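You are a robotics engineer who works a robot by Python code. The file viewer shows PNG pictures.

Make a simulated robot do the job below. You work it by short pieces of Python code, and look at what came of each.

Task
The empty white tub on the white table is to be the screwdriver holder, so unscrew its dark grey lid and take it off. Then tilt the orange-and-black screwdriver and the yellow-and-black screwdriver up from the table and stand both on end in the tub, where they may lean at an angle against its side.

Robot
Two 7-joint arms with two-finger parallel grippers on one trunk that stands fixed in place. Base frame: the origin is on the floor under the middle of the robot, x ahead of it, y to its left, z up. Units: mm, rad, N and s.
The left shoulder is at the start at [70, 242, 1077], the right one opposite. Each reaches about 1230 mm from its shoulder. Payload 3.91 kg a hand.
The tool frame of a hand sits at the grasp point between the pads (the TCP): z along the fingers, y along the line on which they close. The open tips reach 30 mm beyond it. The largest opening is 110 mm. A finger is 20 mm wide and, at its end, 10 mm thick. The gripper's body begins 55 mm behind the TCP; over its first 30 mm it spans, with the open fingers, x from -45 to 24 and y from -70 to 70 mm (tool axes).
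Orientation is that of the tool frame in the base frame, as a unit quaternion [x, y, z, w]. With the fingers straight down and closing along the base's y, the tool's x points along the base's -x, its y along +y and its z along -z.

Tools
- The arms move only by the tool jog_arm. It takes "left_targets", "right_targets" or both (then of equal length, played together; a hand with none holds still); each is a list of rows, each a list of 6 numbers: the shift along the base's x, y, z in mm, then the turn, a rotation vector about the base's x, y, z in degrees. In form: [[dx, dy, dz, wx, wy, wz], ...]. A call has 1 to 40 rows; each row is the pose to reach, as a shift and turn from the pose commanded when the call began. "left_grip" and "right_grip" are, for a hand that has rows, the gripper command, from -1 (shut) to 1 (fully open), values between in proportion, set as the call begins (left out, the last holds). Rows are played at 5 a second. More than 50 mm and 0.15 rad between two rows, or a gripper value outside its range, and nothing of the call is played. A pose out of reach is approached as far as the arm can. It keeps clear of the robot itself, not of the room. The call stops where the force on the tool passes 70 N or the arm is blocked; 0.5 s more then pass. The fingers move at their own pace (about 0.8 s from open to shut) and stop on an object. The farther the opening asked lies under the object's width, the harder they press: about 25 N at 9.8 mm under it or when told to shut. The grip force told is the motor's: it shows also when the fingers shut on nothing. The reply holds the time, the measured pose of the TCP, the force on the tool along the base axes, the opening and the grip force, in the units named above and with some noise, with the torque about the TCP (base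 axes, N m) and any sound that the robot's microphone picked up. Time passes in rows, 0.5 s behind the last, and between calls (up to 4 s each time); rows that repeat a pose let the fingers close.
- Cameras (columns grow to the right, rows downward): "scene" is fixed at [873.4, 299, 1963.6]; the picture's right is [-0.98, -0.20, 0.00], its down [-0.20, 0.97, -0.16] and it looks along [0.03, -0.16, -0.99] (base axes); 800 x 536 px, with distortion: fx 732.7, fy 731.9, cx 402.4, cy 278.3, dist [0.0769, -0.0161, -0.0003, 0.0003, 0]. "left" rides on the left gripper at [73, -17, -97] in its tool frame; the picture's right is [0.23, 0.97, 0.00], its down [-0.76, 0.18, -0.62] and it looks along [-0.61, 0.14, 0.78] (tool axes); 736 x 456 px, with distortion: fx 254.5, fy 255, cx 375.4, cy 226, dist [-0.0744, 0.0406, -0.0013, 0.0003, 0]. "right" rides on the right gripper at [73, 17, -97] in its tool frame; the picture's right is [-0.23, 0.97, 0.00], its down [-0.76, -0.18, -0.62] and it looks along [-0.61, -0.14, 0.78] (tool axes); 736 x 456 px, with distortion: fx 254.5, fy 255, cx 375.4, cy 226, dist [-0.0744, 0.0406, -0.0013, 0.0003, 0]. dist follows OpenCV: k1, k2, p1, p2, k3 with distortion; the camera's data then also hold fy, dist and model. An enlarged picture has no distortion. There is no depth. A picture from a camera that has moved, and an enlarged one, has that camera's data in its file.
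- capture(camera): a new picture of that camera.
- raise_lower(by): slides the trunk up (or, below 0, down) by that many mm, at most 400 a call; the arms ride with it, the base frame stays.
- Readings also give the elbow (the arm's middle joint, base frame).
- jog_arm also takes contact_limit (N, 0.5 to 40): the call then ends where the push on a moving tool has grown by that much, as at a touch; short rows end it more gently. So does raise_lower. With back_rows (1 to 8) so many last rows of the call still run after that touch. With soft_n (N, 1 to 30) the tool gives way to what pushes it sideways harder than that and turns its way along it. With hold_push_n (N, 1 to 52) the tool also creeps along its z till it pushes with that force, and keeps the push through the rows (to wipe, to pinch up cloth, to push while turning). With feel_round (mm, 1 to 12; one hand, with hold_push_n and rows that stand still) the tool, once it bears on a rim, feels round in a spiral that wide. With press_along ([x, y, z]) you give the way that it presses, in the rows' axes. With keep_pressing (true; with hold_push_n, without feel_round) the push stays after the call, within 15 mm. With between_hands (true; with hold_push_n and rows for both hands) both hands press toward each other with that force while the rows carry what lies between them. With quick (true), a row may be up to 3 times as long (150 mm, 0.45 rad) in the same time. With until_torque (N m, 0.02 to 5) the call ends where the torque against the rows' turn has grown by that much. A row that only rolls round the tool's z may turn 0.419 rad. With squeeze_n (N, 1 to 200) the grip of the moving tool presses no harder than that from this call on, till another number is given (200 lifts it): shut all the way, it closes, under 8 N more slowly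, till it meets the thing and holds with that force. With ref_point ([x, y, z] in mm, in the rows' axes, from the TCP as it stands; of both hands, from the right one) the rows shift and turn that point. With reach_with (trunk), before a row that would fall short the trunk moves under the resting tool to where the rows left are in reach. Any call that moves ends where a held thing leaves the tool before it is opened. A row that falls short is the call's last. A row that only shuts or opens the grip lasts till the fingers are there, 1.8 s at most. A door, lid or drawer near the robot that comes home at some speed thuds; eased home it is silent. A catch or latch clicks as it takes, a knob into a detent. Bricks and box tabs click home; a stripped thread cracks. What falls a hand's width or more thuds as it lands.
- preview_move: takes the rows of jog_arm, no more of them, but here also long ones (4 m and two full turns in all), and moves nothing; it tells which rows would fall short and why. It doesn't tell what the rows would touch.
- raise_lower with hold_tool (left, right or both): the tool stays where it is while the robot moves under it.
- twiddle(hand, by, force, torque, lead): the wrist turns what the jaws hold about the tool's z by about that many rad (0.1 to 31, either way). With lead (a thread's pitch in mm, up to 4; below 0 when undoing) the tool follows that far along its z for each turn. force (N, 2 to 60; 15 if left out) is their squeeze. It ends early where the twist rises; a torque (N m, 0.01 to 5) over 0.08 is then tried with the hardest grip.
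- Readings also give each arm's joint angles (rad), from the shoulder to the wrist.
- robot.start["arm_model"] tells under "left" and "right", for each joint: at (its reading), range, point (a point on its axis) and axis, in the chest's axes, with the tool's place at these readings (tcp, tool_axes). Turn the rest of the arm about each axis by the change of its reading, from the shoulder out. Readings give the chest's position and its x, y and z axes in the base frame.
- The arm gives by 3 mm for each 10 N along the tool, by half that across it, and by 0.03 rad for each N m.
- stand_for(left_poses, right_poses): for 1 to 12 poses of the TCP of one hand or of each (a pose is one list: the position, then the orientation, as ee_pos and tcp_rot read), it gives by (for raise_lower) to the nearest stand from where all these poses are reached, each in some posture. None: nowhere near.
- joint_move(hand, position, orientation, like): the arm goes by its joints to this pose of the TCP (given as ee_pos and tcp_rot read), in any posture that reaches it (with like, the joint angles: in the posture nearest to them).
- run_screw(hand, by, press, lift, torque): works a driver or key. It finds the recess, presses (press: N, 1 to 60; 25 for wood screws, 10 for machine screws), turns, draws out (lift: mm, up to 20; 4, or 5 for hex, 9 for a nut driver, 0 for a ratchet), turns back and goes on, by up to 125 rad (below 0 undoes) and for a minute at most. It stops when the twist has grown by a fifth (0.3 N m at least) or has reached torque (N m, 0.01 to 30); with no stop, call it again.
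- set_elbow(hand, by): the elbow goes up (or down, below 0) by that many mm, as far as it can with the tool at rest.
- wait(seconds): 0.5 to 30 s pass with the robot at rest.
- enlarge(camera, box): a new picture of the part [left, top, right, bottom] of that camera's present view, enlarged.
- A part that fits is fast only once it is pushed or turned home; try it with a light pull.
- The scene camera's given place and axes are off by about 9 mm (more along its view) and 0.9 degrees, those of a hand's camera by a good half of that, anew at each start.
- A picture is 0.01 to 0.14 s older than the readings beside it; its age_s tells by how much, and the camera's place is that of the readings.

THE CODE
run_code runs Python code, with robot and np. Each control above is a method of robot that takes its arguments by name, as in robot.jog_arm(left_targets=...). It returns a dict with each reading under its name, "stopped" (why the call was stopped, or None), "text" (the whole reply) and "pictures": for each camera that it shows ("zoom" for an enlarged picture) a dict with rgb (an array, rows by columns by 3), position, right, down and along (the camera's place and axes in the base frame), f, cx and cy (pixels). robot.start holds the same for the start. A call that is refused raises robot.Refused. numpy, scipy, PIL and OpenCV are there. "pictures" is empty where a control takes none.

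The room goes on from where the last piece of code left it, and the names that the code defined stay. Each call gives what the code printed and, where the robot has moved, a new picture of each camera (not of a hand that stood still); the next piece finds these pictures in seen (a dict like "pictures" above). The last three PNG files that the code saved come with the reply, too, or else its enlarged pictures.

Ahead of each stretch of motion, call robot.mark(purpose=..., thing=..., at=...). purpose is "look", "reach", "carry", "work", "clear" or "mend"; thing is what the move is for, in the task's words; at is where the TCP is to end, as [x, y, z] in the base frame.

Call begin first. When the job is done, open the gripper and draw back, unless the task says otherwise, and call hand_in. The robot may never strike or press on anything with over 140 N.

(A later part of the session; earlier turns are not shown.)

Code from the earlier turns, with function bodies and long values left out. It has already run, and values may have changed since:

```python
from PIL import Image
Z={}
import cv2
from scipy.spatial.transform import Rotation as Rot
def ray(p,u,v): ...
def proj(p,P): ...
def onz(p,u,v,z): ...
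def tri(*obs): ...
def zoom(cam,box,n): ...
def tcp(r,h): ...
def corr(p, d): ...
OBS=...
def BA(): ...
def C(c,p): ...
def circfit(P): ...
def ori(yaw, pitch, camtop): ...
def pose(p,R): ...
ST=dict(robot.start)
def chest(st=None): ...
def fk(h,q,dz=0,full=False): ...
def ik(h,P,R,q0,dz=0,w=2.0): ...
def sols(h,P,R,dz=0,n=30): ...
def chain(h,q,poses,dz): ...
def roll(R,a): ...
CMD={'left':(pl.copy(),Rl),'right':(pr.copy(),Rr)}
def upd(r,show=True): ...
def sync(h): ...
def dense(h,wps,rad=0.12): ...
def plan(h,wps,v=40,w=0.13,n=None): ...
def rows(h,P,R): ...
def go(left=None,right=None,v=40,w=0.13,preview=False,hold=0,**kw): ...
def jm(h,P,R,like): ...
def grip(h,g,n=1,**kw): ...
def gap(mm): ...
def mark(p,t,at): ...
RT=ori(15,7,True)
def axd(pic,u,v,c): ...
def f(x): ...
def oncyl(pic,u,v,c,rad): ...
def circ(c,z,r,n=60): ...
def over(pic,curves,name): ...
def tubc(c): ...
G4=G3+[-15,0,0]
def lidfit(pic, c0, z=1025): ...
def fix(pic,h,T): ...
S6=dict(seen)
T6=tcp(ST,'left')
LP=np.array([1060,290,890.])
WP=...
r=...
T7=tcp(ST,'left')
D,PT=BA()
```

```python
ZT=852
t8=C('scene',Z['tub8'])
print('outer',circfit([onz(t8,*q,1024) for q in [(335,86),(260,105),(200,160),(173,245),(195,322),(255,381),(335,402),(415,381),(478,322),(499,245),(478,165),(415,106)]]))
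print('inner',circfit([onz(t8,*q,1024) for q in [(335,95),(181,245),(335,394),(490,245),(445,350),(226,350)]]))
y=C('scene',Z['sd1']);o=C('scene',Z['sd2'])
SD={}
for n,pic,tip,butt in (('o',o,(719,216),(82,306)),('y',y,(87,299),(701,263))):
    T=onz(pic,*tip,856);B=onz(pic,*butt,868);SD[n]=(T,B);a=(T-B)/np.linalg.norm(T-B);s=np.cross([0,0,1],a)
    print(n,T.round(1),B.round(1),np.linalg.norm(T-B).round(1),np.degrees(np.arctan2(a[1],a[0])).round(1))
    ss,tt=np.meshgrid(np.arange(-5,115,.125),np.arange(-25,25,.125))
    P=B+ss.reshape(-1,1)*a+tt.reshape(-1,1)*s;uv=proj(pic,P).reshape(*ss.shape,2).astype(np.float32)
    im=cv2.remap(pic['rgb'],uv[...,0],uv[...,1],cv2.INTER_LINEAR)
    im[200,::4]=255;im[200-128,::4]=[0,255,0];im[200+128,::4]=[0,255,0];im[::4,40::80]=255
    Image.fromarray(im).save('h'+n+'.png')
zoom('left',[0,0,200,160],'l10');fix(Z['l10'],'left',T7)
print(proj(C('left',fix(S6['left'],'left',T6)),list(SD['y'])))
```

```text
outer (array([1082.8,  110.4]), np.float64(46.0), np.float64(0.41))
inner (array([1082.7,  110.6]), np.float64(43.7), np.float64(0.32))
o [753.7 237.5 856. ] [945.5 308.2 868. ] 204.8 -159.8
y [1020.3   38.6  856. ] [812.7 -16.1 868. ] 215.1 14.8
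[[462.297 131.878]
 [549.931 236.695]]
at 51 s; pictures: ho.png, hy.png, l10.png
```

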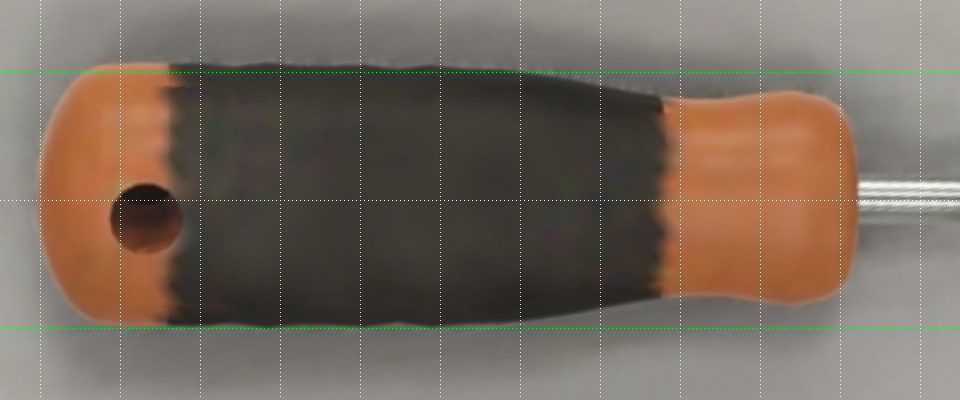

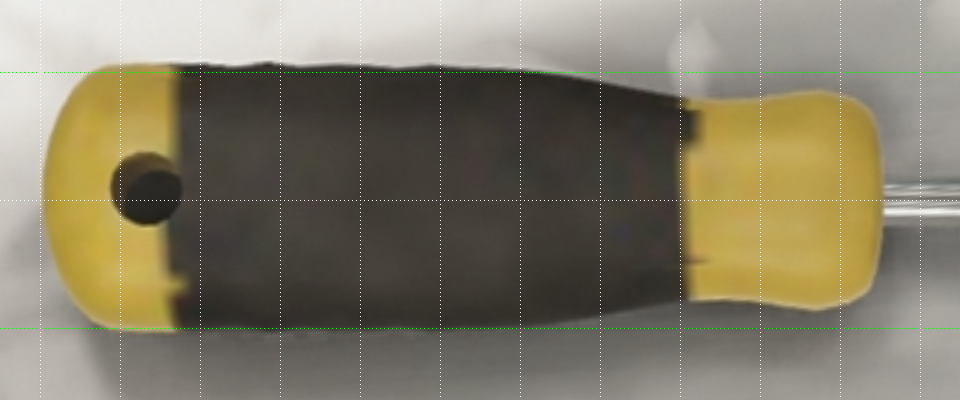

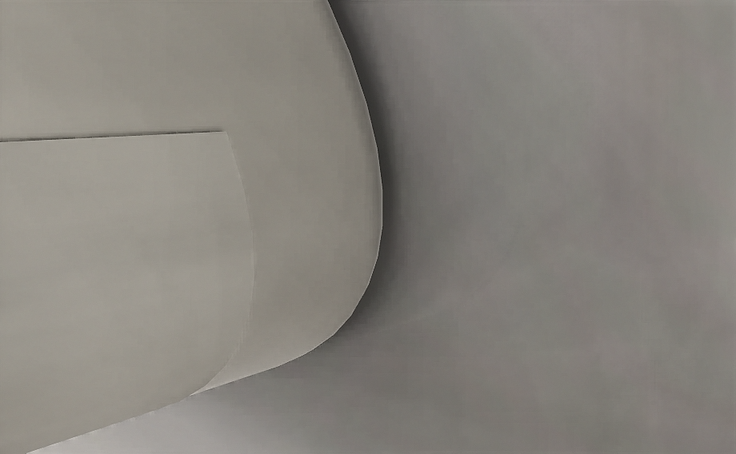

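```python
def graspp(n,R,s,ztcp):
    T,B=SD[n];a=(T-B)/np.linalg.norm(T-B);c=B+a*s+np.cross([0,0,1],a)*(-0.4);z=R.apply([0,0,1]);k=(c[2]-ztcp)/z[2];return c-k*z
RO=ori(20.2,120,False);RY=ori(14.8,45,True)
GO=graspp('o',RO,24,885.3);GY=graspp('y',RY,25,882.7);print(GO,GY)
PO=GO-RO.apply([0,0,50]);PY=GY-RY.apply([0,0,55])
mark('clear','dark grey lid',[1060,290,925])
r=upd(robot.jog_arm(left_targets=[[0]*6],right_targets=[[0]*6],left_grip=1,right_grip=1),False);print(r['left_finger_gap'],r['right_finger_gap'])
RB=G4-RT.apply([0,0,95])
def brief(r):
    print('stopped',r['stopped'],[l for l in r['text'].split('\n') if any(k in l for k in('ee_pos','_force','gap','joint angles','sound','heard','short','mean'))])
import io,contextlib
def q(fn,*a,**k):
    with contextlib.redirect_stdout(io.StringIO()): r=fn(*a,**k)
    brief(r);return r
r=q(go,left=[([1060.5,290,905],CMD['left'][1]),([1055,291,925],ori(24,93,False))],right=[(RB,RT)],v=25)
go(left=[(PO,RO)],right=[(PY,RY)],preview=True)
mark('reach','orange-and-black screwdriver',PO)
r=go(left=[([1005,305,942],ori(22,108,False)),(PO,RO)],right=[([860,15,958],ori(15,27,True)),(PY,RY)],left_grip=gap(60),right_grip=gap(60))
```

```text
[932.994 304.012 885.3  ] [821.347 -14.281 882.7  ]
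110.2 110.1
stopped None ['left_ee_pos: [1052.9, 290.6, 926.6]', 'left_force: [0.9, -0.1, -1.1]', 'left_finger_gap: 110.2', 'left_finger_force: 0.1', 'left_joint angles: [1.452, 0.447, -1.431, 0.833, 1.459, -1.59, 0.792]', 'right_ee_pos: [990.0, 84.6, 956.2]', 'right_force: [0.0, 0.8, 0.9]', 'right_finger_gap: 110.1', 'right_finger_force: 0.1', 'right_joint angles: [1.538, 0.339, -1.911, 1.531, -0.143, -0.941, -1.216]']
8 rows; every row is in reach
clock: 56.3
left_ee_pos: [955.4, 312.3, 929.0]
left_tcp_rot: [-0.167, 0.951, -0.044, -0.255]
left_force: [-0.4, 0.0, 0.0]
left_torque: [-0.01, -0.04, 0.0]
left_finger_gap: 59.8
left_finger_force: 0.1
left_joint angles: [1.393, 0.522, -1.361, 0.885, 1.723, -1.95, 0.763]
left_elbow: [550.4, 481.9, 1113.2]
right_ee_pos: [783.0, -24.9, 923.0]
right_tcp_rot: [0.915, 0.119, 0.382, -0.052]
right_force: [-0.2, -0.5, 0.1]
right_torque: [-0.02, -0.01, 0.0]
right_finger_gap: 60.2
right_finger_force: 0.1
right_joint angles: [1.761, 0.571, -2.059, 2.032, 0.646, -1.0, -1.524]
right_elbow: [538.8, -504.7, 1264.4]
left joints allow a turn about the tool's z of: [3.665, -2.269]
right joints allow a turn about the tool's z of: [6.109, -1.92]
trunk travel left (down, up): [-639.0, 301.0]
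chest position: [13.3, 0.9, 1193.8]
chest axes: [[0.9999, -0.0001, -0.0114], [0.0001, 1.0, -0.0009], [0.0114, 0.0009, 0.9999]] 
STOPPED: None
left off goal [-1.1 -0.3  0.4] [ 0.08  0.03 -0.3 ]
right off goal [-0.7 -0.7  1.4] [ 0.33 -0.28  0.12]
at 56 s; pictures: scene, right, left
```

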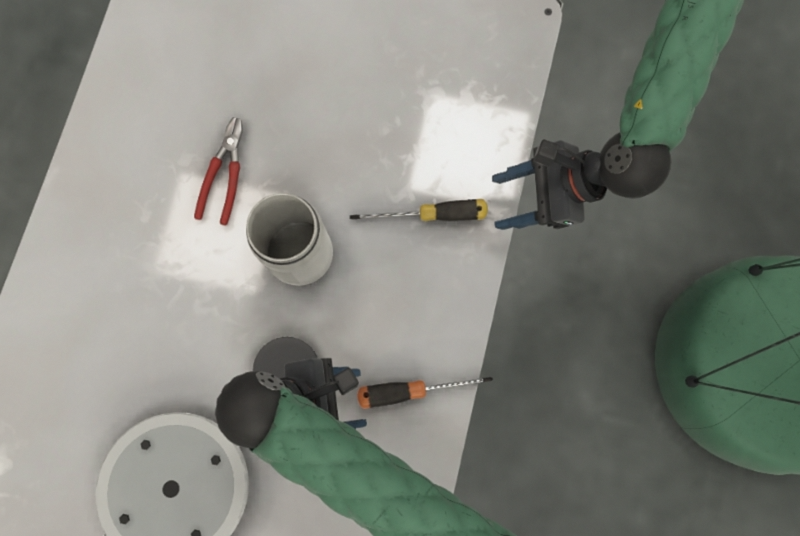

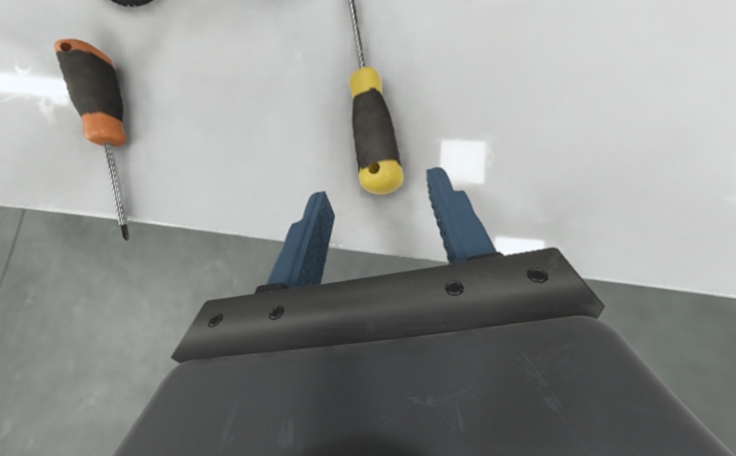

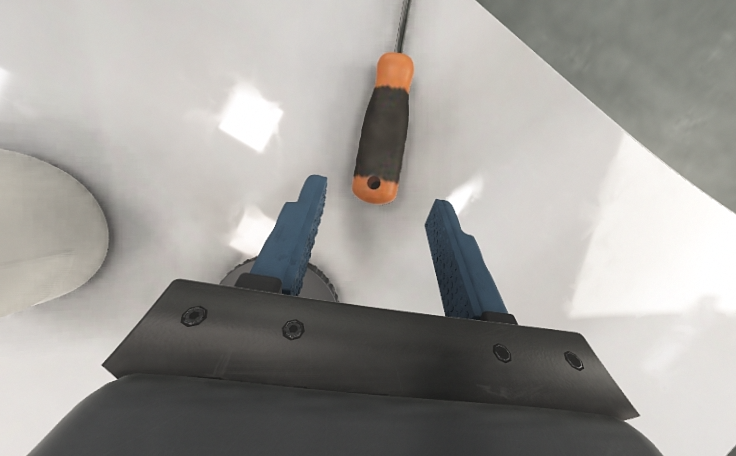

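```python
S7=dict(seen)
def sdline(T,B,n=40): return B+np.linspace(0,1,n)[:,None]*(T-B)
for h,n,box in (('left','o',[230,30,530,220]),('right','y',[230,30,530,220])):
    z=zoom(h,box,'g'+n);fix(z,h,tcp(ST,h));over(C(h,z),[sdline(*SD[n]),[PT[n+'hole']]],'g'+n)
zoom('scene',[230,175,360,295],'tub9')
go(left=[(GO,RO)],v=14,preview=True)
```

```text
6 rows; every row is in reach
at 56 s; pictures: scene, go.png, gy.png, tub9.png
```

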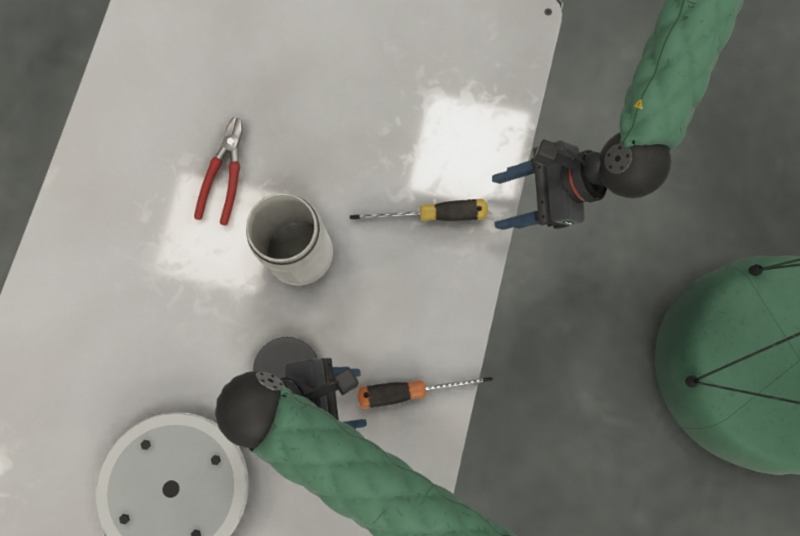

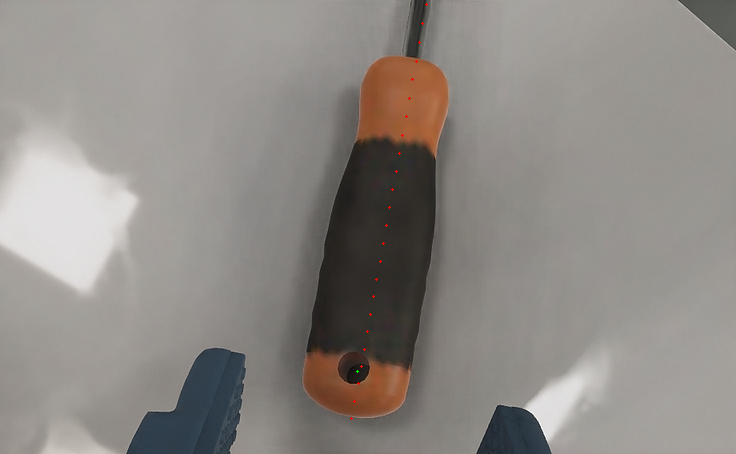

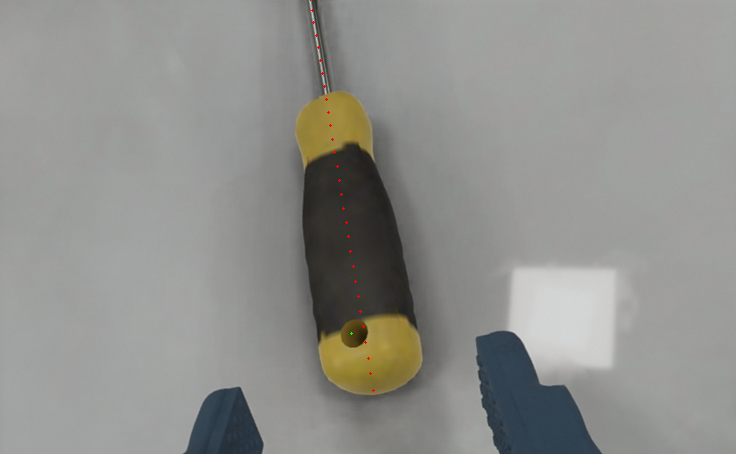

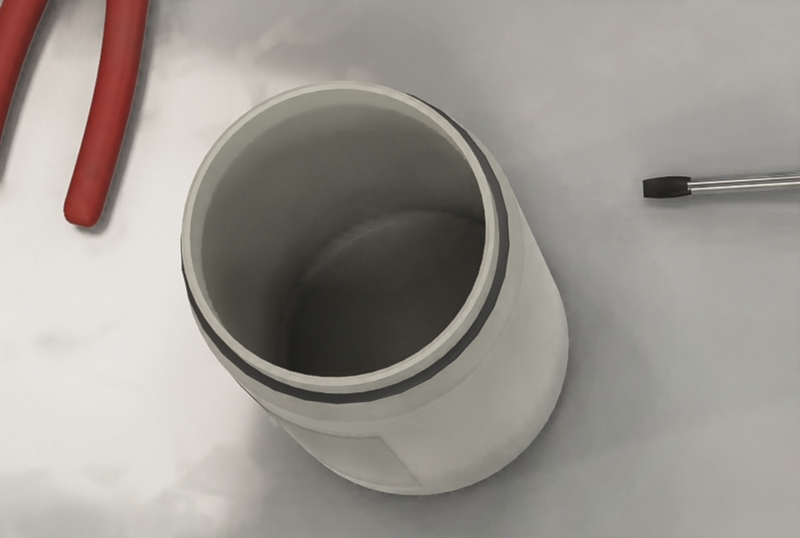

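```python
t9=C('scene',Z['tub9'])
print('outer',circfit([onz(t9,*q,1024) for q in [(340,81),(182,237),(340,386),(497,237),(227,128),(452,126)]]))
mark('reach','orange-and-black screwdriver',GO)
r=q(go,left=[(GO,RO)],v=14)
r=q(grip,'left',-1)
TG=tcp(ST,'left')
```

```text
outer (array([1082.9,  110.3]), np.float64(46.5), np.float64(0.27))
stopped None ['left_ee_pos: [933.2, 303.5, 885.2]', 'left_force: [-0.2, -0.6, -0.7]', 'left_finger_gap: 59.8', 'left_finger_force: 0.1', 'left_joint angles: [1.344, 0.557, -1.374, 0.976, 1.731, -1.892, 0.803]', 'right_ee_pos: [783.5, -24.8, 923.3]', 'right_force: [0.2, 0.3, 0.1]', 'right_finger_gap: 60.2', 'right_finger_force: 0.1', 'right_joint angles: [1.761, 0.571, -2.058, 2.03, 0.648, -1.0, -1.525]']
stopped None ['left_ee_pos: [930.1, 304.4, 885.4]', 'left_force: [0.4, -0.8, 0.7]', 'left_mean force: [-0.05, 0.12, 0.27]', 'left_finger_gap: 32.6', 'left_finger_force: 24.7', 'left_joint angles: [1.342, 0.559, -1.374, 0.979, 1.731, -1.892, 0.805]', 'right_ee_pos: [783.5, -24.8, 923.1]', 'right_force: [0.5, -0.8, -0.4]', 'right_mean force: [-0.12, -0.24, -0.11]', 'right_finger_gap: 60.2', 'right_finger_force: 0.0', 'right_joint angles: [1.761, 0.571, -2.058, 2.03, 0.648, -1.0, -1.525]']
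at 58 s; pictures: scene, left
```

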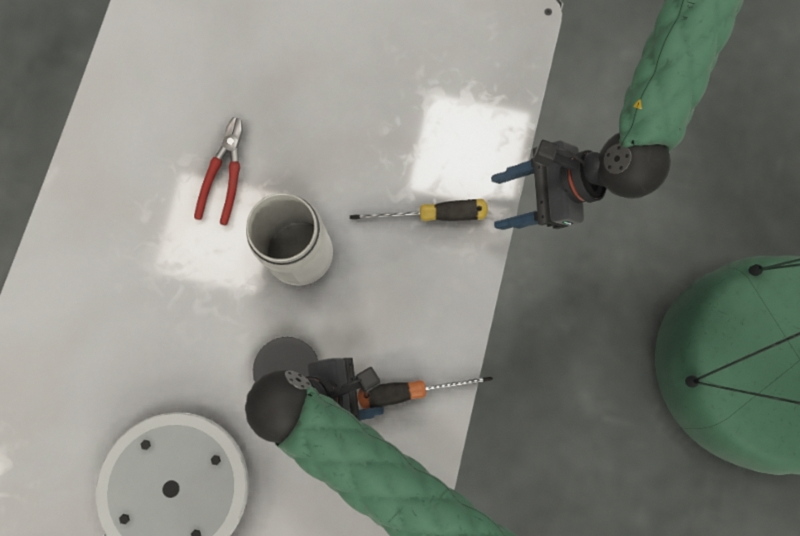

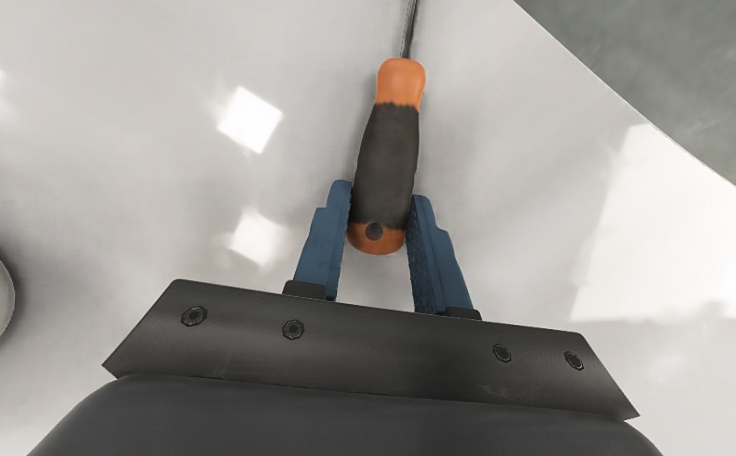

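```python
S8=dict(seen)
TUB=np.array([1082.9,110.3])
def intool(n,T):
    a=[T[1].inv().apply(p-T[0]) for p in SD[n]];print(a)
    return [x*[1,0,1] for x in a]
OT,OB=intool('o',TG)
def attip(tip,R,tt): return (np.array(tip,float)-R.apply(tt),R)
WP=[(GO+[0,0,35],ori(20,116,False)),attip([860,235,935],ori(10,80,False),OT),attip([985,170,1040],ori(-6,46,False),OT),attip([1076,112,1055],ori(-15,34,False),OT)]
P,R=plan('left',WP);tp=P+R.apply(OT);print(np.c_[P,tp,np.linalg.norm(tp[:,:2]-TUB,axis=1)].round(0))
go(left=WP,preview=True)
```

```text
[array([148.504,  -3.134, 120.036]), array([-22.35 ,  -1.715,   7.151])]
[[ 933.  304.  901.  757.  239.  866.  351.]
 [ 933.  304.  931.  760.  242.  881.  349.]
 [ 939.  299.  964.  771.  245.  892.  340.]
 [ 951.  291.  995.  790.  245.  902.  322.]
 [ 964.  280. 1024.  814.  242.  912.  300.]
 [ 976.  268. 1053.  839.  238.  923.  276.]
 [ 984.  255. 1083.  863.  234.  937.  253.]
 [ 989.  242. 1116.  884.  227.  957.  230.]
 [ 993.  226. 1151.  906.  217.  981.  206.]
 [ 996.  208. 1184.  929.  204. 1005.  180.]
 [1001.  189. 1211.  954.  189. 1025.  151.]
 [1008.  169. 1229.  983.  171. 1039.  117.]
 [1026.  146. 1239. 1020.  146. 1048.   72.]
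 [1049.  126. 1244. 1058.  123. 1054.   28.]
 [1060.  116. 1245. 1076.  112. 1055.    7.]]
15 rows; every row is in reach
at 58 s; pictures: scene
```

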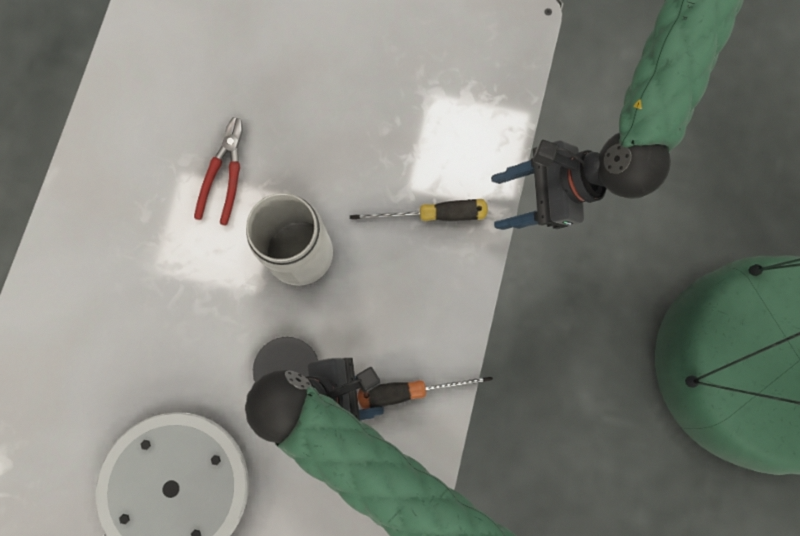

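```python
mark('carry','orange-and-black screwdriver',WP[-1][0])
r=q(go,left=WP,v=33,w=0.115)
zoom('scene',[190,150,400,300],'s10');zoom('left',[250,0,550,260],'l11');fix(Z['l11'],'left',tcp(ST,'left'))
p,R=tcp(ST,'left');over(C('left',Z['l11']),[sdline(p+R.apply(OT),p+R.apply(OB))],'l11');over(C('scene',Z['s10']),[sdline(p+R.apply(OT),p+R.apply(OB),12)],'s10')
```

```text
stopped None ['left_ee_pos: [1059.5, 116.9, 1244.8]', 'left_force: [0.2, 0.0, -0.7]', 'left_finger_gap: 32.6', 'left_finger_force: 25.2', 'left_joint angles: [1.611, 0.55, -1.311, 1.403, 0.979, -1.031, 0.675]', 'right_ee_pos: [783.5, -25.0, 923.0]', 'right_force: [0.0, -0.1, 0.3]', 'right_finger_gap: 60.2', 'right_finger_force: 0.0', 'right_joint angles: [1.758, 0.574, -2.053, 2.03, 0.648, -1.002, -1.531]']
at 63 s; pictures: scene, left, l11.png, s10.png
```

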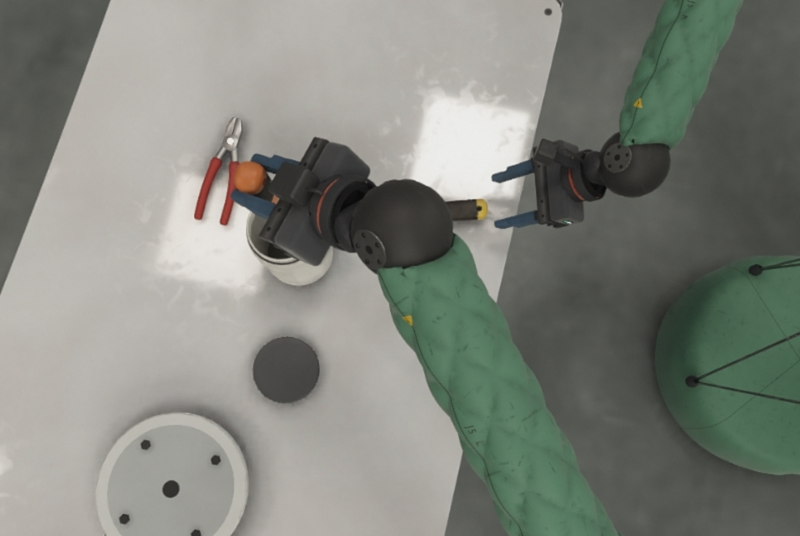

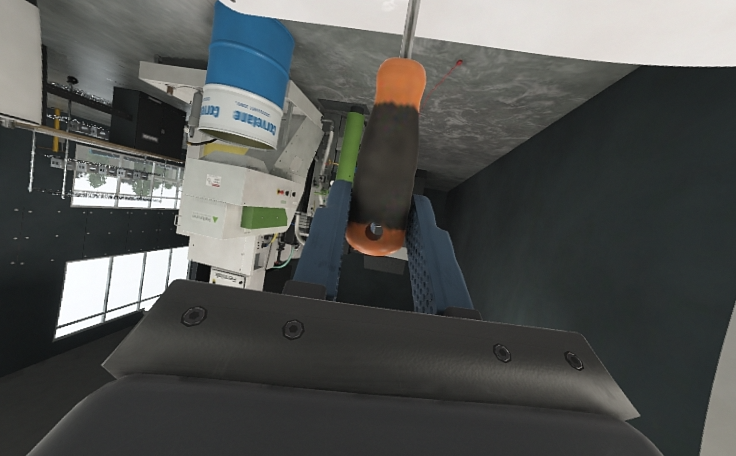

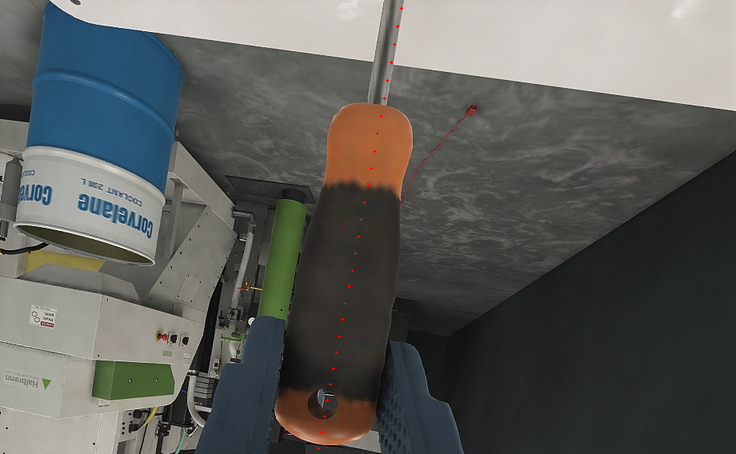

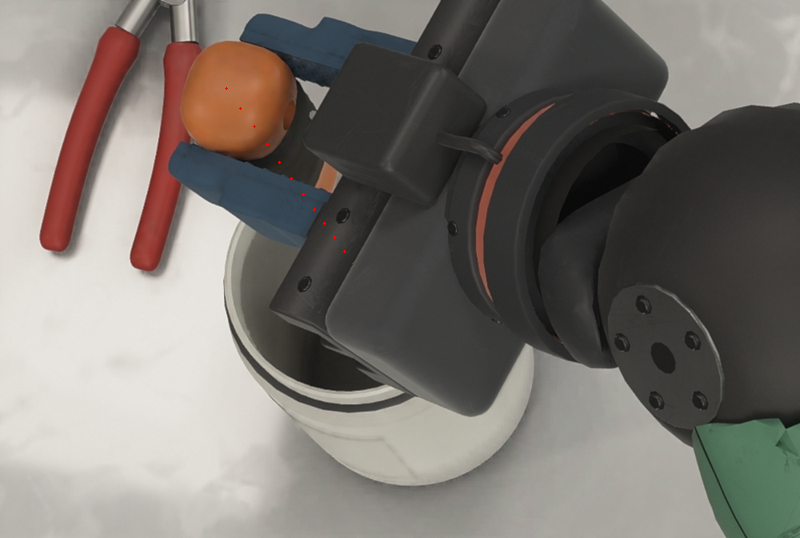

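```python
def handpts(g):
    P=[]
    for s in(1,-1):
        for z in np.linspace(-55,30,35):
            for x in np.linspace(-10,10,5):
                for t in (0,5,10 if z>0 else 15): P.append([x,s*(g/2+t),z])
    for z in(-55,-70,-85):
        for x in(-45,-10,24):
            for yy in np.linspace(-70,70,29): P.append([x,yy,z])
    return np.array(P)
rim=np.vstack([circ(TUB,z,r,180) for z,r in((1024,43),(1024,46.5),(1017,43),(1010,43),(1010,49.5),(998,52))])
from scipy.spatial import cKDTree
def clear(P,R,g): return cKDTree(rim).query(P+R.apply(handpts(g)))[0].min().round(1)
dO=np.array([np.cos(np.radians(-15)),np.sin(np.radians(-15))])
for off in (32,38):
  for lean in (12,15,17,19):
    P,R=attip(np.r_[TUB-off*dO,855],ori(-15,33.4+lean,False),OT)
    print(off,lean,P.round(0),clear(P,R,33),clear(P,R,46),'handle gap',round(43-(-off+169*np.tan(np.radians(lean))+16.5/np.cos(np.radians(lean))),1))
```

```text
32 12 [1073.  113. 1045.] 12.9 7.7 handle gap 22.2
32 15 [1082.  110. 1043.] 6.4 2.8 handle gap 12.6
32 17 [1089.  109. 1042.] 1.7 0.6 handle gap 6.1
32 19 [1095.  107. 1041.] 1.2 0.8 handle gap -0.6
38 12 [1067.  115. 1045.] 13.4 8.1 handle gap 28.2
38 15 [1076.  112. 1043.] 10.0 5.4 handle gap 18.6
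38 17 [1083.  110. 1042.] 5.5 1.5 handle gap 12.1
38 19 [1089.  109. 1041.] 1.3 1.0 handle gap 5.4
at 63 s; pictures: none, as the robot has not moved
```

```python
RF=ori(-15,47.4,False)
A=attip(np.r_[TUB-14*dO,985],ori(-15,38,False),OT);B_=attip(np.r_[TUB-37*dO,868],RF,OT);E=attip(np.r_[TUB-37*dO,851],RF,OT)
mark('carry','orange-and-black screwdriver',E[0]+[0,0,4])
r=q(go,left=[A,B_],v=24)
if not r['stopped']: r=q(go,left=[E],v=2.2,contact_limit=2.5)
p,R=tcp(ST,'left');print('tip',p+R.apply(OT))
zoom('scene',[200,160,390,300],'s11');
```

```text
stopped None ['left_ee_pos: [1073.6, 111.9, 1057.6]', 'left_force: [-1.0, 0.6, -1.2]', 'left_finger_gap: 32.6', 'left_finger_force: 24.6', 'left_joint angles: [1.475, 0.504, -1.381, 1.309, 1.037, -1.047, 0.616]', 'right_ee_pos: [783.6, -25.2, 923.0]', 'right_force: [0.3, -0.4, -0.3]', 'right_finger_gap: 60.2', 'right_finger_force: 0.0', 'right_joint angles: [1.756, 0.572, -2.054, 2.03, 0.644, -1.004, -1.529]']
stopped stopped in row 8 (left hand): the force on the tool changed by as much as was asked; the commanded pose now lies on the row's line, as far along as the tool got ['left_ee_pos: [1073.6, 112.1, 1044.6]', 'left_force: [-0.6, -0.7, 1.0]', 'left_finger_gap: 32.6', 'left_finger_force: 25.7', 'left_joint angles: [1.461, 0.503, -1.381, 1.307, 1.026, -1.038, 0.616]', 'right_ee_pos: [783.7, -25.2, 922.7]', 'right_force: [-1.1, 0.4, 0.0]', 'right_finger_gap: 60.2', 'right_finger_force: 0.1', 'right_joint angles: [1.754, 0.572, -2.054, 2.03, 0.646, -1.002, -1.529]']
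tip [1046.506  120.098  855.75 ]
at 68 s; pictures: scene, left, s11.png
```

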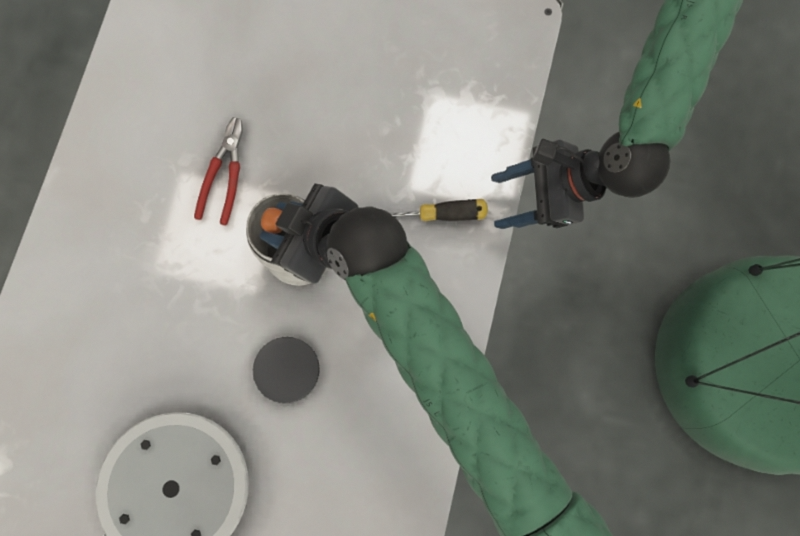

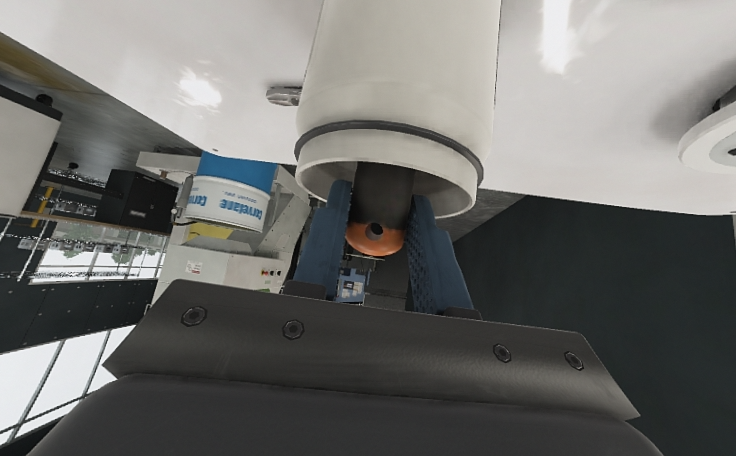

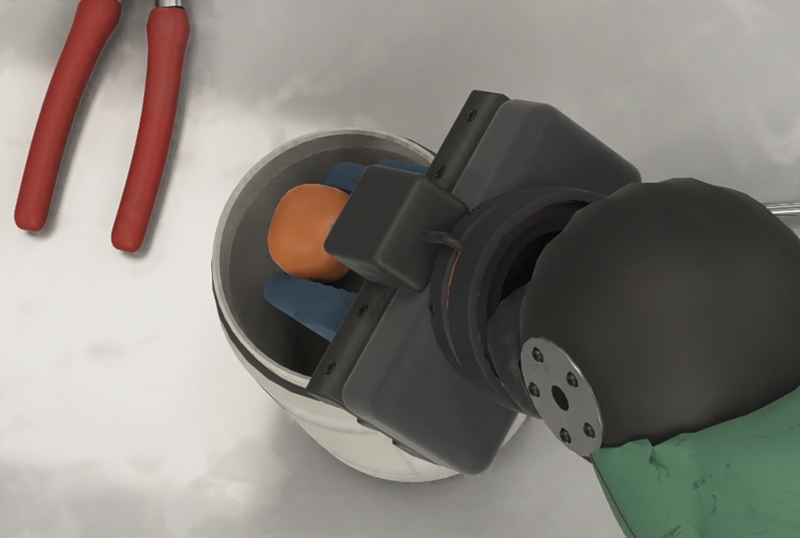

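```python
PARK=np.array([860,330,1150.])
mark('clear','orange-and-black screwdriver',PARK)
r=q(grip,'left',gap(42))
p0=CMD['left'][0]
r=q(go,left=[(p0-RF.apply([0,0,45]),RF),(p0-RF.apply([0,0,95])+[0,10,0],RF),(PARK,ori(-5,47,False))],v=35)
mark('reach','yellow-and-black screwdriver',GY)
r=q(go,right=[(GY,RY)],v=14)
zoom('scene',[215,170,365,295],'s12');
```

```text
stopped None ['left_ee_pos: [1073.9, 112.1, 1044.8]', 'left_force: [-0.2, -0.1, -0.1]', 'left_mean force: [-0.05, 0.28, -0.2]', 'left_finger_gap: 42.0', 'left_finger_force: 0.1', 'left_joint angles: [1.461, 0.503, -1.381, 1.306, 1.028, -1.038, 0.616]', 'right_ee_pos: [783.6, -25.3, 923.0]', 'right_force: [0.3, 0.6, -0.3]', 'right_mean force: [0.12, -0.1, 0.21]', 'right_finger_gap: 60.2', 'right_finger_force: 0.1', 'right_joint angles: [1.756, 0.572, -2.054, 2.03, 0.646, -1.002, -1.529]']
stopped None ['left_ee_pos: [859.7, 330.7, 1151.0]', 'left_force: [0.8, -0.5, 0.3]', 'left_finger_gap: 42.0', 'left_finger_force: 0.1', 'left_joint angles: [1.51, 1.037, -1.297, 1.909, 1.072, -1.243, 0.817]', 'right_ee_pos: [783.7, -24.0, 922.8]', 'right_force: [-0.5, -0.1, -0.1]', 'right_finger_gap: 60.2', 'right_finger_force: 0.0', 'right_joint angles: [1.752, 0.574, -2.054, 2.026, 0.646, -0.998, -1.531]']
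stopped None ['left_ee_pos: [860.1, 330.6, 1151.0]', 'left_force: [0.8, -0.3, -0.4]', 'left_finger_gap: 42.0', 'left_finger_force: 0.0', 'left_joint angles: [1.51, 1.037, -1.295, 1.909, 1.072, -1.244, 0.819]', 'right_ee_pos: [821.1, -15.2, 884.0]', 'right_force: [-0.4, -0.6, 0.4]', 'right_finger_gap: 60.2', 'right_finger_force: 0.1', 'right_joint angles: [1.693, 0.529, -2.059, 1.913, 0.616, -0.944, -1.543]']
at 73 s; pictures: scene, right, left, s12.png
```

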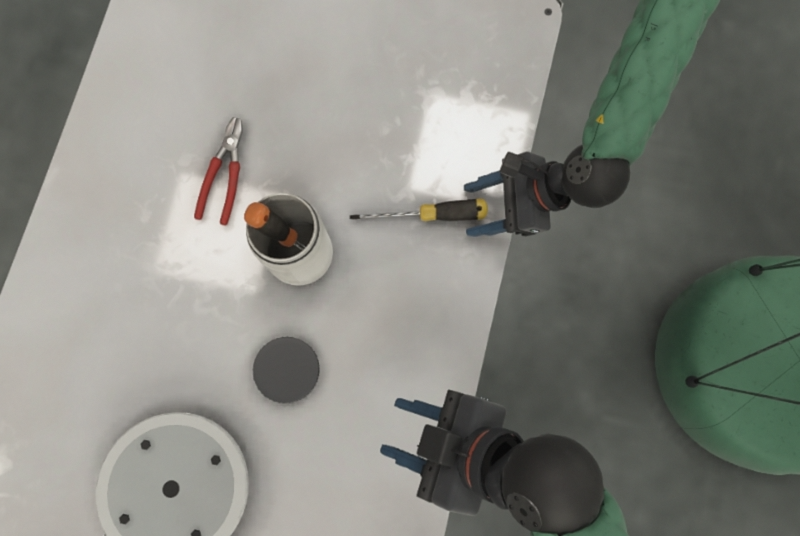

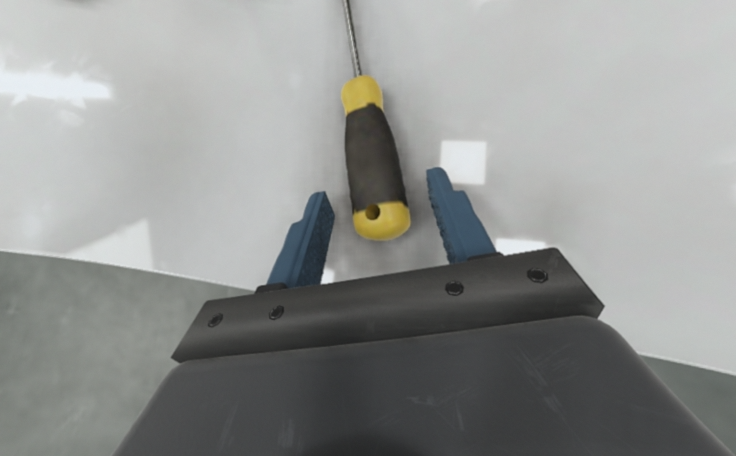

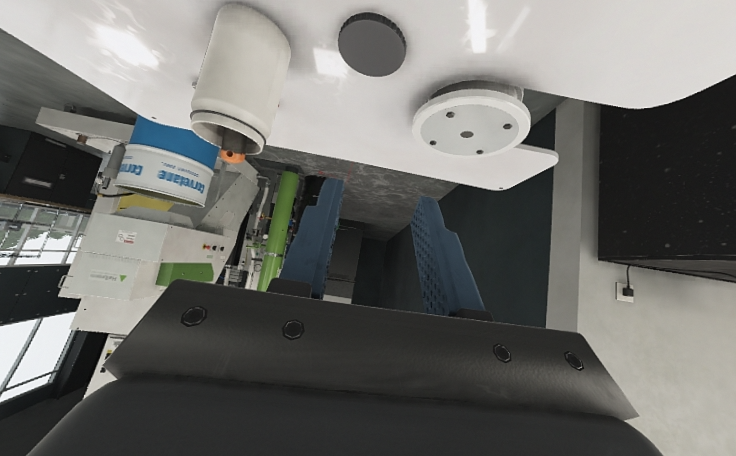

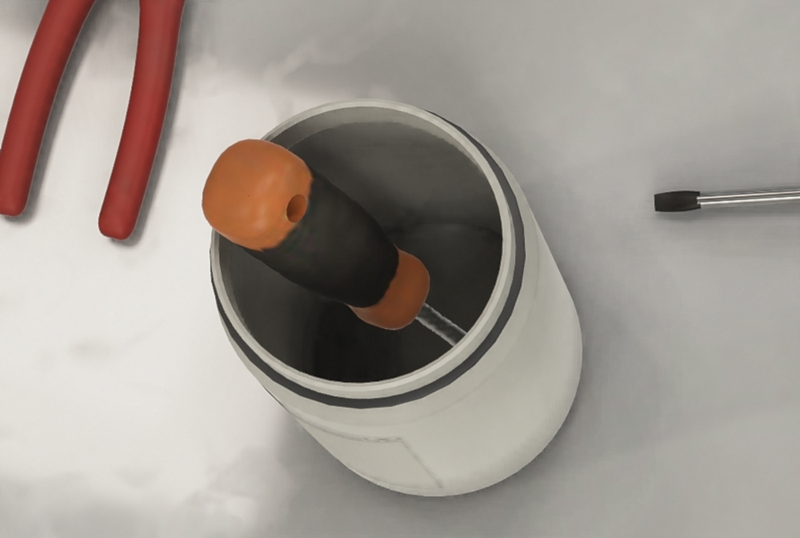

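```python
r=upd(robot.jog_arm(right_targets=[[0,0.6,-1,0,0,0]]*4,right_grip=-1),False);brief(r);GY=GY+[0,0.6,-1];CMD['right']=(GY,RY)
TGY=tcp(ST,'right');YT,YB=intool('y',TGY)
s12=C('scene',Z['s12'])
ob=onz(s12,243,184,1044);os_=onz(s12,440,326,935);print(ob,os_,onz(s12,420,313,948))
otip=np.r_[TUB-43*dO,855];print(otip,np.linalg.norm(ob-otip))
over(s12,[sdline(otip,ob),circ(TUB,1024,43),circ(TUB,1017,43)],'o1')
def prof(L):
    s=np.arange(12,L+1,3.);return s,np.interp(s,[0,58,80,95,104,105,300],[18,18,13.5,14,9,3.5,3.5])
so,ro=prof(205);OP=ob+so[:,None]*(otip-ob)/np.linalg.norm(otip-ob)
sy,ry=prof(215);ay=(YT-YB)/np.linalg.norm(YT-YB);YP=YB+sy[:,None]*ay
pv=90-np.degrees(np.arccos(ay[2]));print('pitch for upright',pv)
KD=cKDTree(rim);HP=handpts(42)
def clr(P,R):
    W=P+R.apply(YP)
    a=(np.linalg.norm(W[:,None]-OP[None],axis=2)-ry[:,None]-ro[None]).min()
    b=(KD.query(W)[0]-ry).min()
    H=P+R.apply(HP);c=KD.query(H)[0].min()
    d=(np.linalg.norm(H[:,None]-OP[None,:12],axis=2)-ro[None,:12]).min()
    return np.array([a,b,c,d])
def ypose(tipxy,topxy,yaw,z=855.5):
    v=np.r_[np.array(topxy)-tipxy,169.];v/=np.linalg.norm(v);ax=np.cross([0,0,1],v)
    R=Rot.from_rotvec(ax/max(np.linalg.norm(ax),1e-9)*np.arccos(v[2]))*ori(yaw,pv,False)
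    return attip(np.r_[TUB+tipxy,z],R,YT)+(v,)
res=[]
for ta in range(0,360,20):
    tip=37*np.array([np.cos(np.radians(ta)),np.sin(np.radians(ta))])
    for hx in range(-22,5,4):
        for hy in range(-20,21,4):
            if np.hypot(hx,hy)>22: continue
            for yaw in (-5,10,25):
                P,R,v=ypose(tip,[hx,hy],yaw);c=clr(P,R)
                if c.min()>0: res.append((c.min(),ta,hx,hy,yaw,c.round(1)))
for x in sorted(res,key=lambda x:-x[0])[:25]: print(x[1:])
```

```text
stopped None ['left_ee_pos: [860.0, 330.6, 1151.1]', 'left_force: [-0.2, 0.1, -0.3]', 'left_mean force: [0.41, -0.29, -0.01]', 'left_finger_gap: 42.0', 'left_finger_force: 0.0', 'left_joint angles: [1.51, 1.035, -1.297, 1.909, 1.072, -1.244, 0.817]', 'right_ee_pos: [821.9, -14.5, 883.3]', 'right_force: [-0.7, 1.1, 1.5]', 'right_mean force: [-0.53, 0.41, 1.08]', 'right_finger_gap: 32.8', 'right_finger_force: 25.3', 'right_joint angles: [1.693, 0.527, -2.059, 1.909, 0.618, -0.941, -1.546]']
[array([125.721,   0.404, 164.699]), array([-17.43 ,  -0.788,   4.192])]
[1118.316  103.621 1044.   ] [1070.587  114.252  935.   ] [1075.615  113.693  948.   ]
[1041.365  121.429  855.   ] 204.8401953590657
pitch for upright 48.27119350030461
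(180, -18, -12, 25, array([ 2.5,  2.8,  4.4, 18.1]))
(180, -18, -12, 10, array([ 2.5,  2.8,  5.1, 24.1]))
(180, -18, -12, -5, array([ 2.5,  2.8,  6.5, 19.1]))
(200, -18, -12, -5, array([ 3.3,  2.5,  8.9, 19.7]))
(200, -18, -12, 10, array([ 3.3,  2.5,  8.2, 23.9]))
(200, -18, -12, 25, array([ 3.3,  2.5,  7.4, 17.9]))
(140, -18, 12, 25, array([ 2.6,  2.5, 10.4,  8.8]))
(140, -18, 12, -5, array([ 2.6,  2.5, 10.2, 21.6]))
(140, -18, 12, 10, array([ 2.6,  2.5, 10.6, 16. ]))
(220, -18, -12, -5, array([ 3. ,  2.5, 10.4, 20.6]))
(220, -18, -12, 10, array([ 3. ,  2.5, 10.3, 24.2]))
(220, -18, -12, 25, array([ 3. ,  2.5,  9.6, 18.2]))
(200, -18, -8, -5, array([ 2.4,  4.2,  9.7, 21.3]))
(200, -18, -8, 10, array([ 2.4,  4.2,  8.9, 21.5]))
(200, -18, -8, 25, array([ 2.4,  4.2,  9.4, 15.6]))
(220, -22, 0, -5, array([ 2.3,  2.5,  5. , 28.6]))
(220, -22, 0, 25, array([ 2.3,  2.5,  4.1, 16.8]))
(220, -22, 0, 10, array([ 2.3,  2.5,  3.4, 22.7]))
(200, -22, 0, -5, array([ 3.4,  2.3,  7.3, 28. ]))
(200, -22, 0, 10, array([ 3.4,  2.3,  6.5, 22. ]))
(200, -22, 0, 25, array([ 3.4,  2.3,  7.3, 16.2]))
(180, -22, 0, -5, array([ 2.4,  2.1,  9.1, 27.8]))
(180, -22, 0, 10, array([ 2.4,  2.1,  9.1, 21.9]))
(180, -22, 0, 25, array([ 2.4,  2.1,  9.7, 16.1]))
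(240, -18, -12, 25, array([ 2.1,  2.7,  7.4, 19.1]))
at 74 s; pictures: scene, right, o1.png
```

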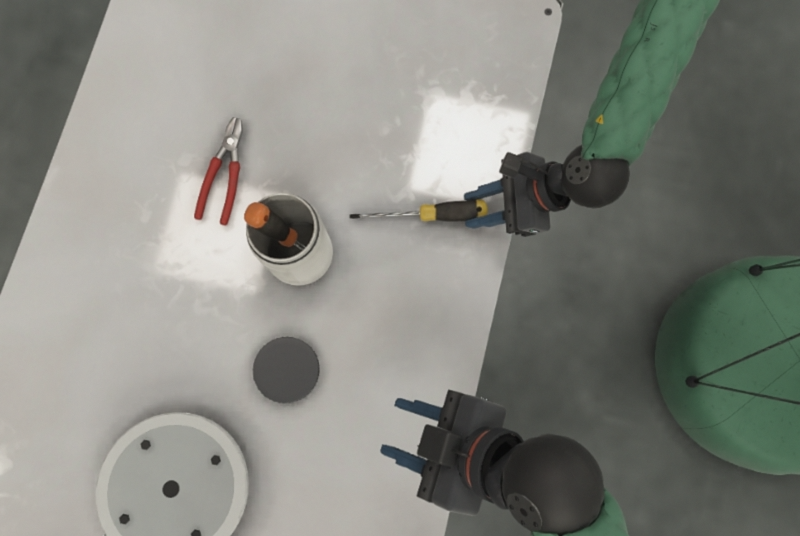

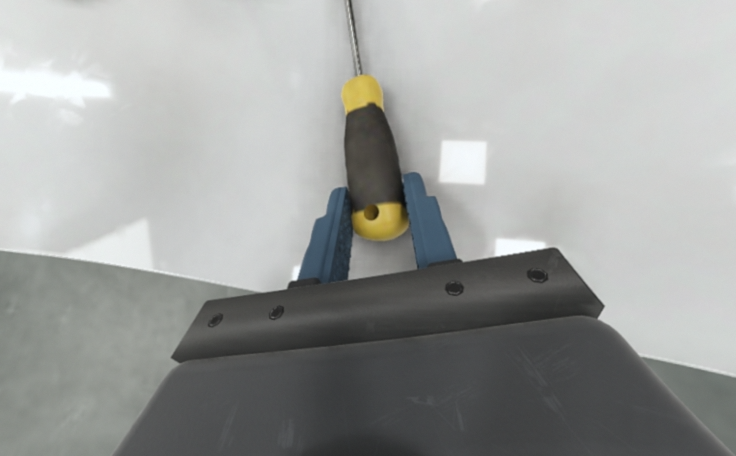

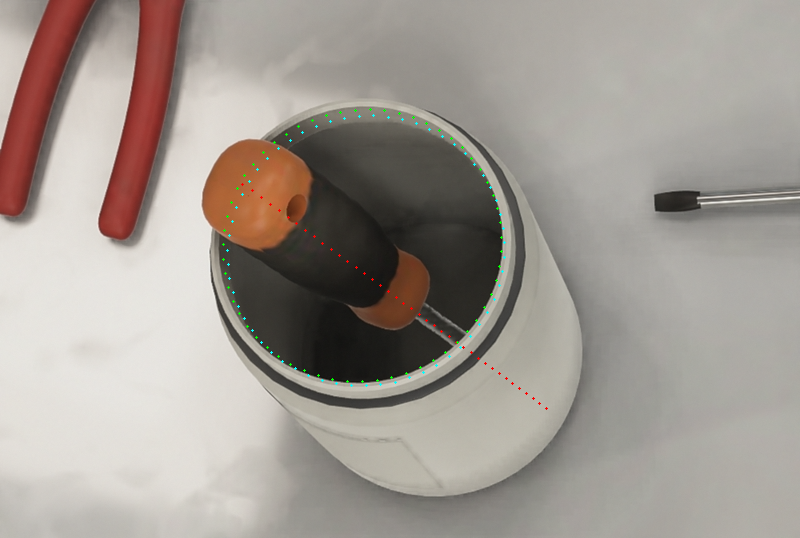

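```python
tipxy=37*np.array([np.cos(np.radians(212)),np.sin(np.radians(212))])
PE,RE,vE=ypose(tipxy,[-18,-10.5],10)
for d in (0,15,30,50,80,120,160,200): print(d,clr(PE+d*vE,RE).round(1))
PA=PE+vE*200
WPY=[(GY+[0,0,35],roll(ori(14.5,45,True),8)),([855,5,1040],roll(ori(13,47,True),60)),([930,40,1180],roll(ori(12,50,True),118)),([1015,80,1248],roll(ori(11,52,True),162)),(PA,RE)]
P,R=plan('right',WPY,w=0.135);tp=P+R.apply(YT);print(np.c_[P,tp,np.linalg.norm(tp[:,:2]-TUB,axis=1)].round(0),(R[1:]*R[:-1].inv()).magnitude().max())
go(right=WPY,w=0.135,preview=True)
```

```text
0 [ 2.8  3.2  9.8 23.1]
15 [ 3.8  4.6 24.7 28.6]
30 [ 5.8  6.8 38.8 37.7]
50 [10.7  8.6 58.2 52.1]
80 [10.7 17.2 87.8 74.7]
120 [ 13.8  17.2 127.3 109.3]
160 [ 19.1  17.9 167.  146.4]
200 [ 30.7  37.8 206.7 184.6]
[[ 821.  -14.  896. 1022.   32.  868.   99.]
 [ 821.  -14.  920. 1024.   18.  891.  109.]
 [ 823.  -13.  942. 1027.    2.  910.  122.]
 [ 826.  -11.  961. 1030.  -12.  924.  134.]
 [ 830.   -9.  978. 1032.  -26.  935.  145.]
 [ 836.   -5.  993. 1034.  -38.  943.  156.]
 [ 842.   -2. 1008. 1035.  -49.  950.  166.]
 [ 849.    2. 1023. 1035.  -58.  956.  175.]
 [ 855.    5. 1041. 1034.  -66.  963.  183.]
 [ 862.    8. 1058. 1031.  -72.  970.  190.]
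 [ 870.   12. 1077. 1028.  -77.  978.  195.]
 [ 879.   16. 1096. 1025.  -79.  986.  198.]
 [ 888.   21. 1115. 1022.  -79.  993.  199.]
 [ 899.   26. 1134. 1019.  -77. 1001.  197.]
 [ 909.   30. 1151. 1017.  -72. 1007.  194.]
 [ 921.   36. 1168. 1014.  -64. 1012.  187.]
 [ 932.   41. 1182. 1012.  -54. 1017.  179.]
 [ 944.   46. 1196. 1011.  -43. 1021.  169.]
 [ 956.   52. 1208. 1011.  -30. 1026.  158.]
 [ 970.   58. 1221. 1012.  -14. 1031.  143.]
 [ 984.   65. 1232. 1016.    4. 1036.  126.]
 [1001.   73. 1241. 1022.   24. 1041.  105.]
 [1018.   81. 1249. 1031.   46. 1045.   82.]
 [1039.   93. 1256. 1045.   70. 1050.   55.]
 [1059.  105. 1260. 1060.   91. 1053.   30.]
 [1068.  110. 1262. 1067.  101. 1055.   18.]] 0.13296896436199368
26 rows; right hand would fall short: row 26 (row 26: joint 7 at its end (1 is at the shoulder); short by 5.0 mm and 2.531 rad; another posture of the arm reaches the last pose; with reach_with the robot looks for a place from which the rows are in reach)
at 74 s; pictures: scene
```

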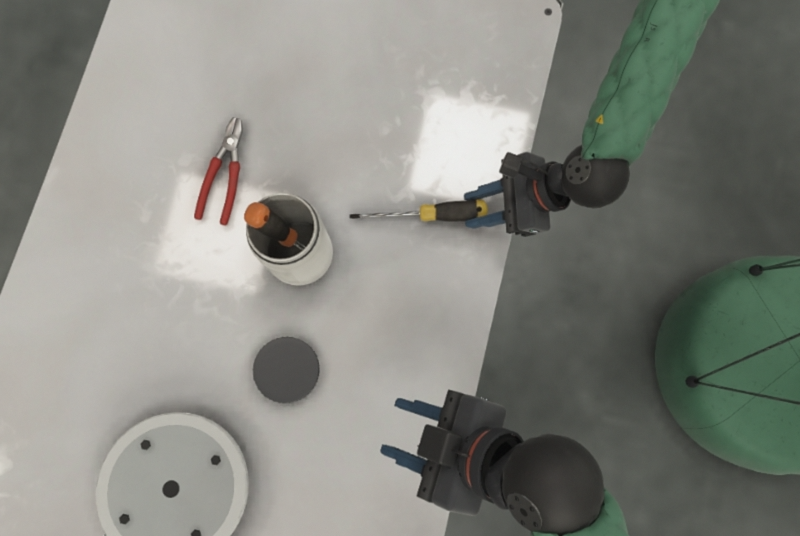

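```python
def rows(h,P,R):
    rv=(R*CMD[h][1].inv()).as_rotvec()
    for i in range(1,len(rv)):
        n=np.linalg.norm(rv[i])
        if n>1:
            alt=rv[i]*(1-2*np.pi/n)
            if np.linalg.norm(alt-rv[i-1])<np.linalg.norm(rv[i]-rv[i-1]): rv[i]=alt
    return np.c_[P-CMD[h][0],np.degrees(rv)].round(3).tolist()
t=robot.preview_move(right_targets=rows('right',*plan('right',WPY,w=0.135)))['text'];print(t)
if t.startswith('every'):
    mark('carry','yellow-and-black screwdriver',PA)
    r=q(go,right=WPY,w=0.135)
    p,R=tcp(ST,'right');L=[sdline(p+R.apply(YT),p+R.apply(YB),20),circ(TUB,1024,43)]
    zoom('right',[230,0,530,260],'r12');fix(Z['r12'],'right',(p,R));over(C('right',Z['r12']),L[:1],'r12')
    zoom('left',[60,40,400,300],'l12');fix(Z['l12'],'left',tcp(ST,'left'));over(C('left',Z['l12']),L,'l12')
    zoom('scene',[190,140,400,300],'s13');over(C('scene',Z['s13']),L,'s13')
```

```text
every row is in reach
stopped None ['left_ee_pos: [859.5, 329.7, 1151.4]', 'left_force: [-0.1, 0.3, -1.0]', 'left_finger_gap: 42.0', 'left_finger_force: 0.0', 'left_joint angles: [1.511, 1.033, -1.295, 1.915, 1.07, -1.25, 0.822]', 'right_ee_pos: [1067.4, 109.1, 1262.3]', 'right_force: [0.1, 1.0, -1.3]', 'right_finger_gap: 32.8', 'right_finger_force: 24.8', 'right_joint angles: [1.698, 0.082, -1.285, 0.951, 1.065, -1.398, 0.653]']
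at 80 s; pictures: scene, right, r12.png, l12.png, s13.png
```

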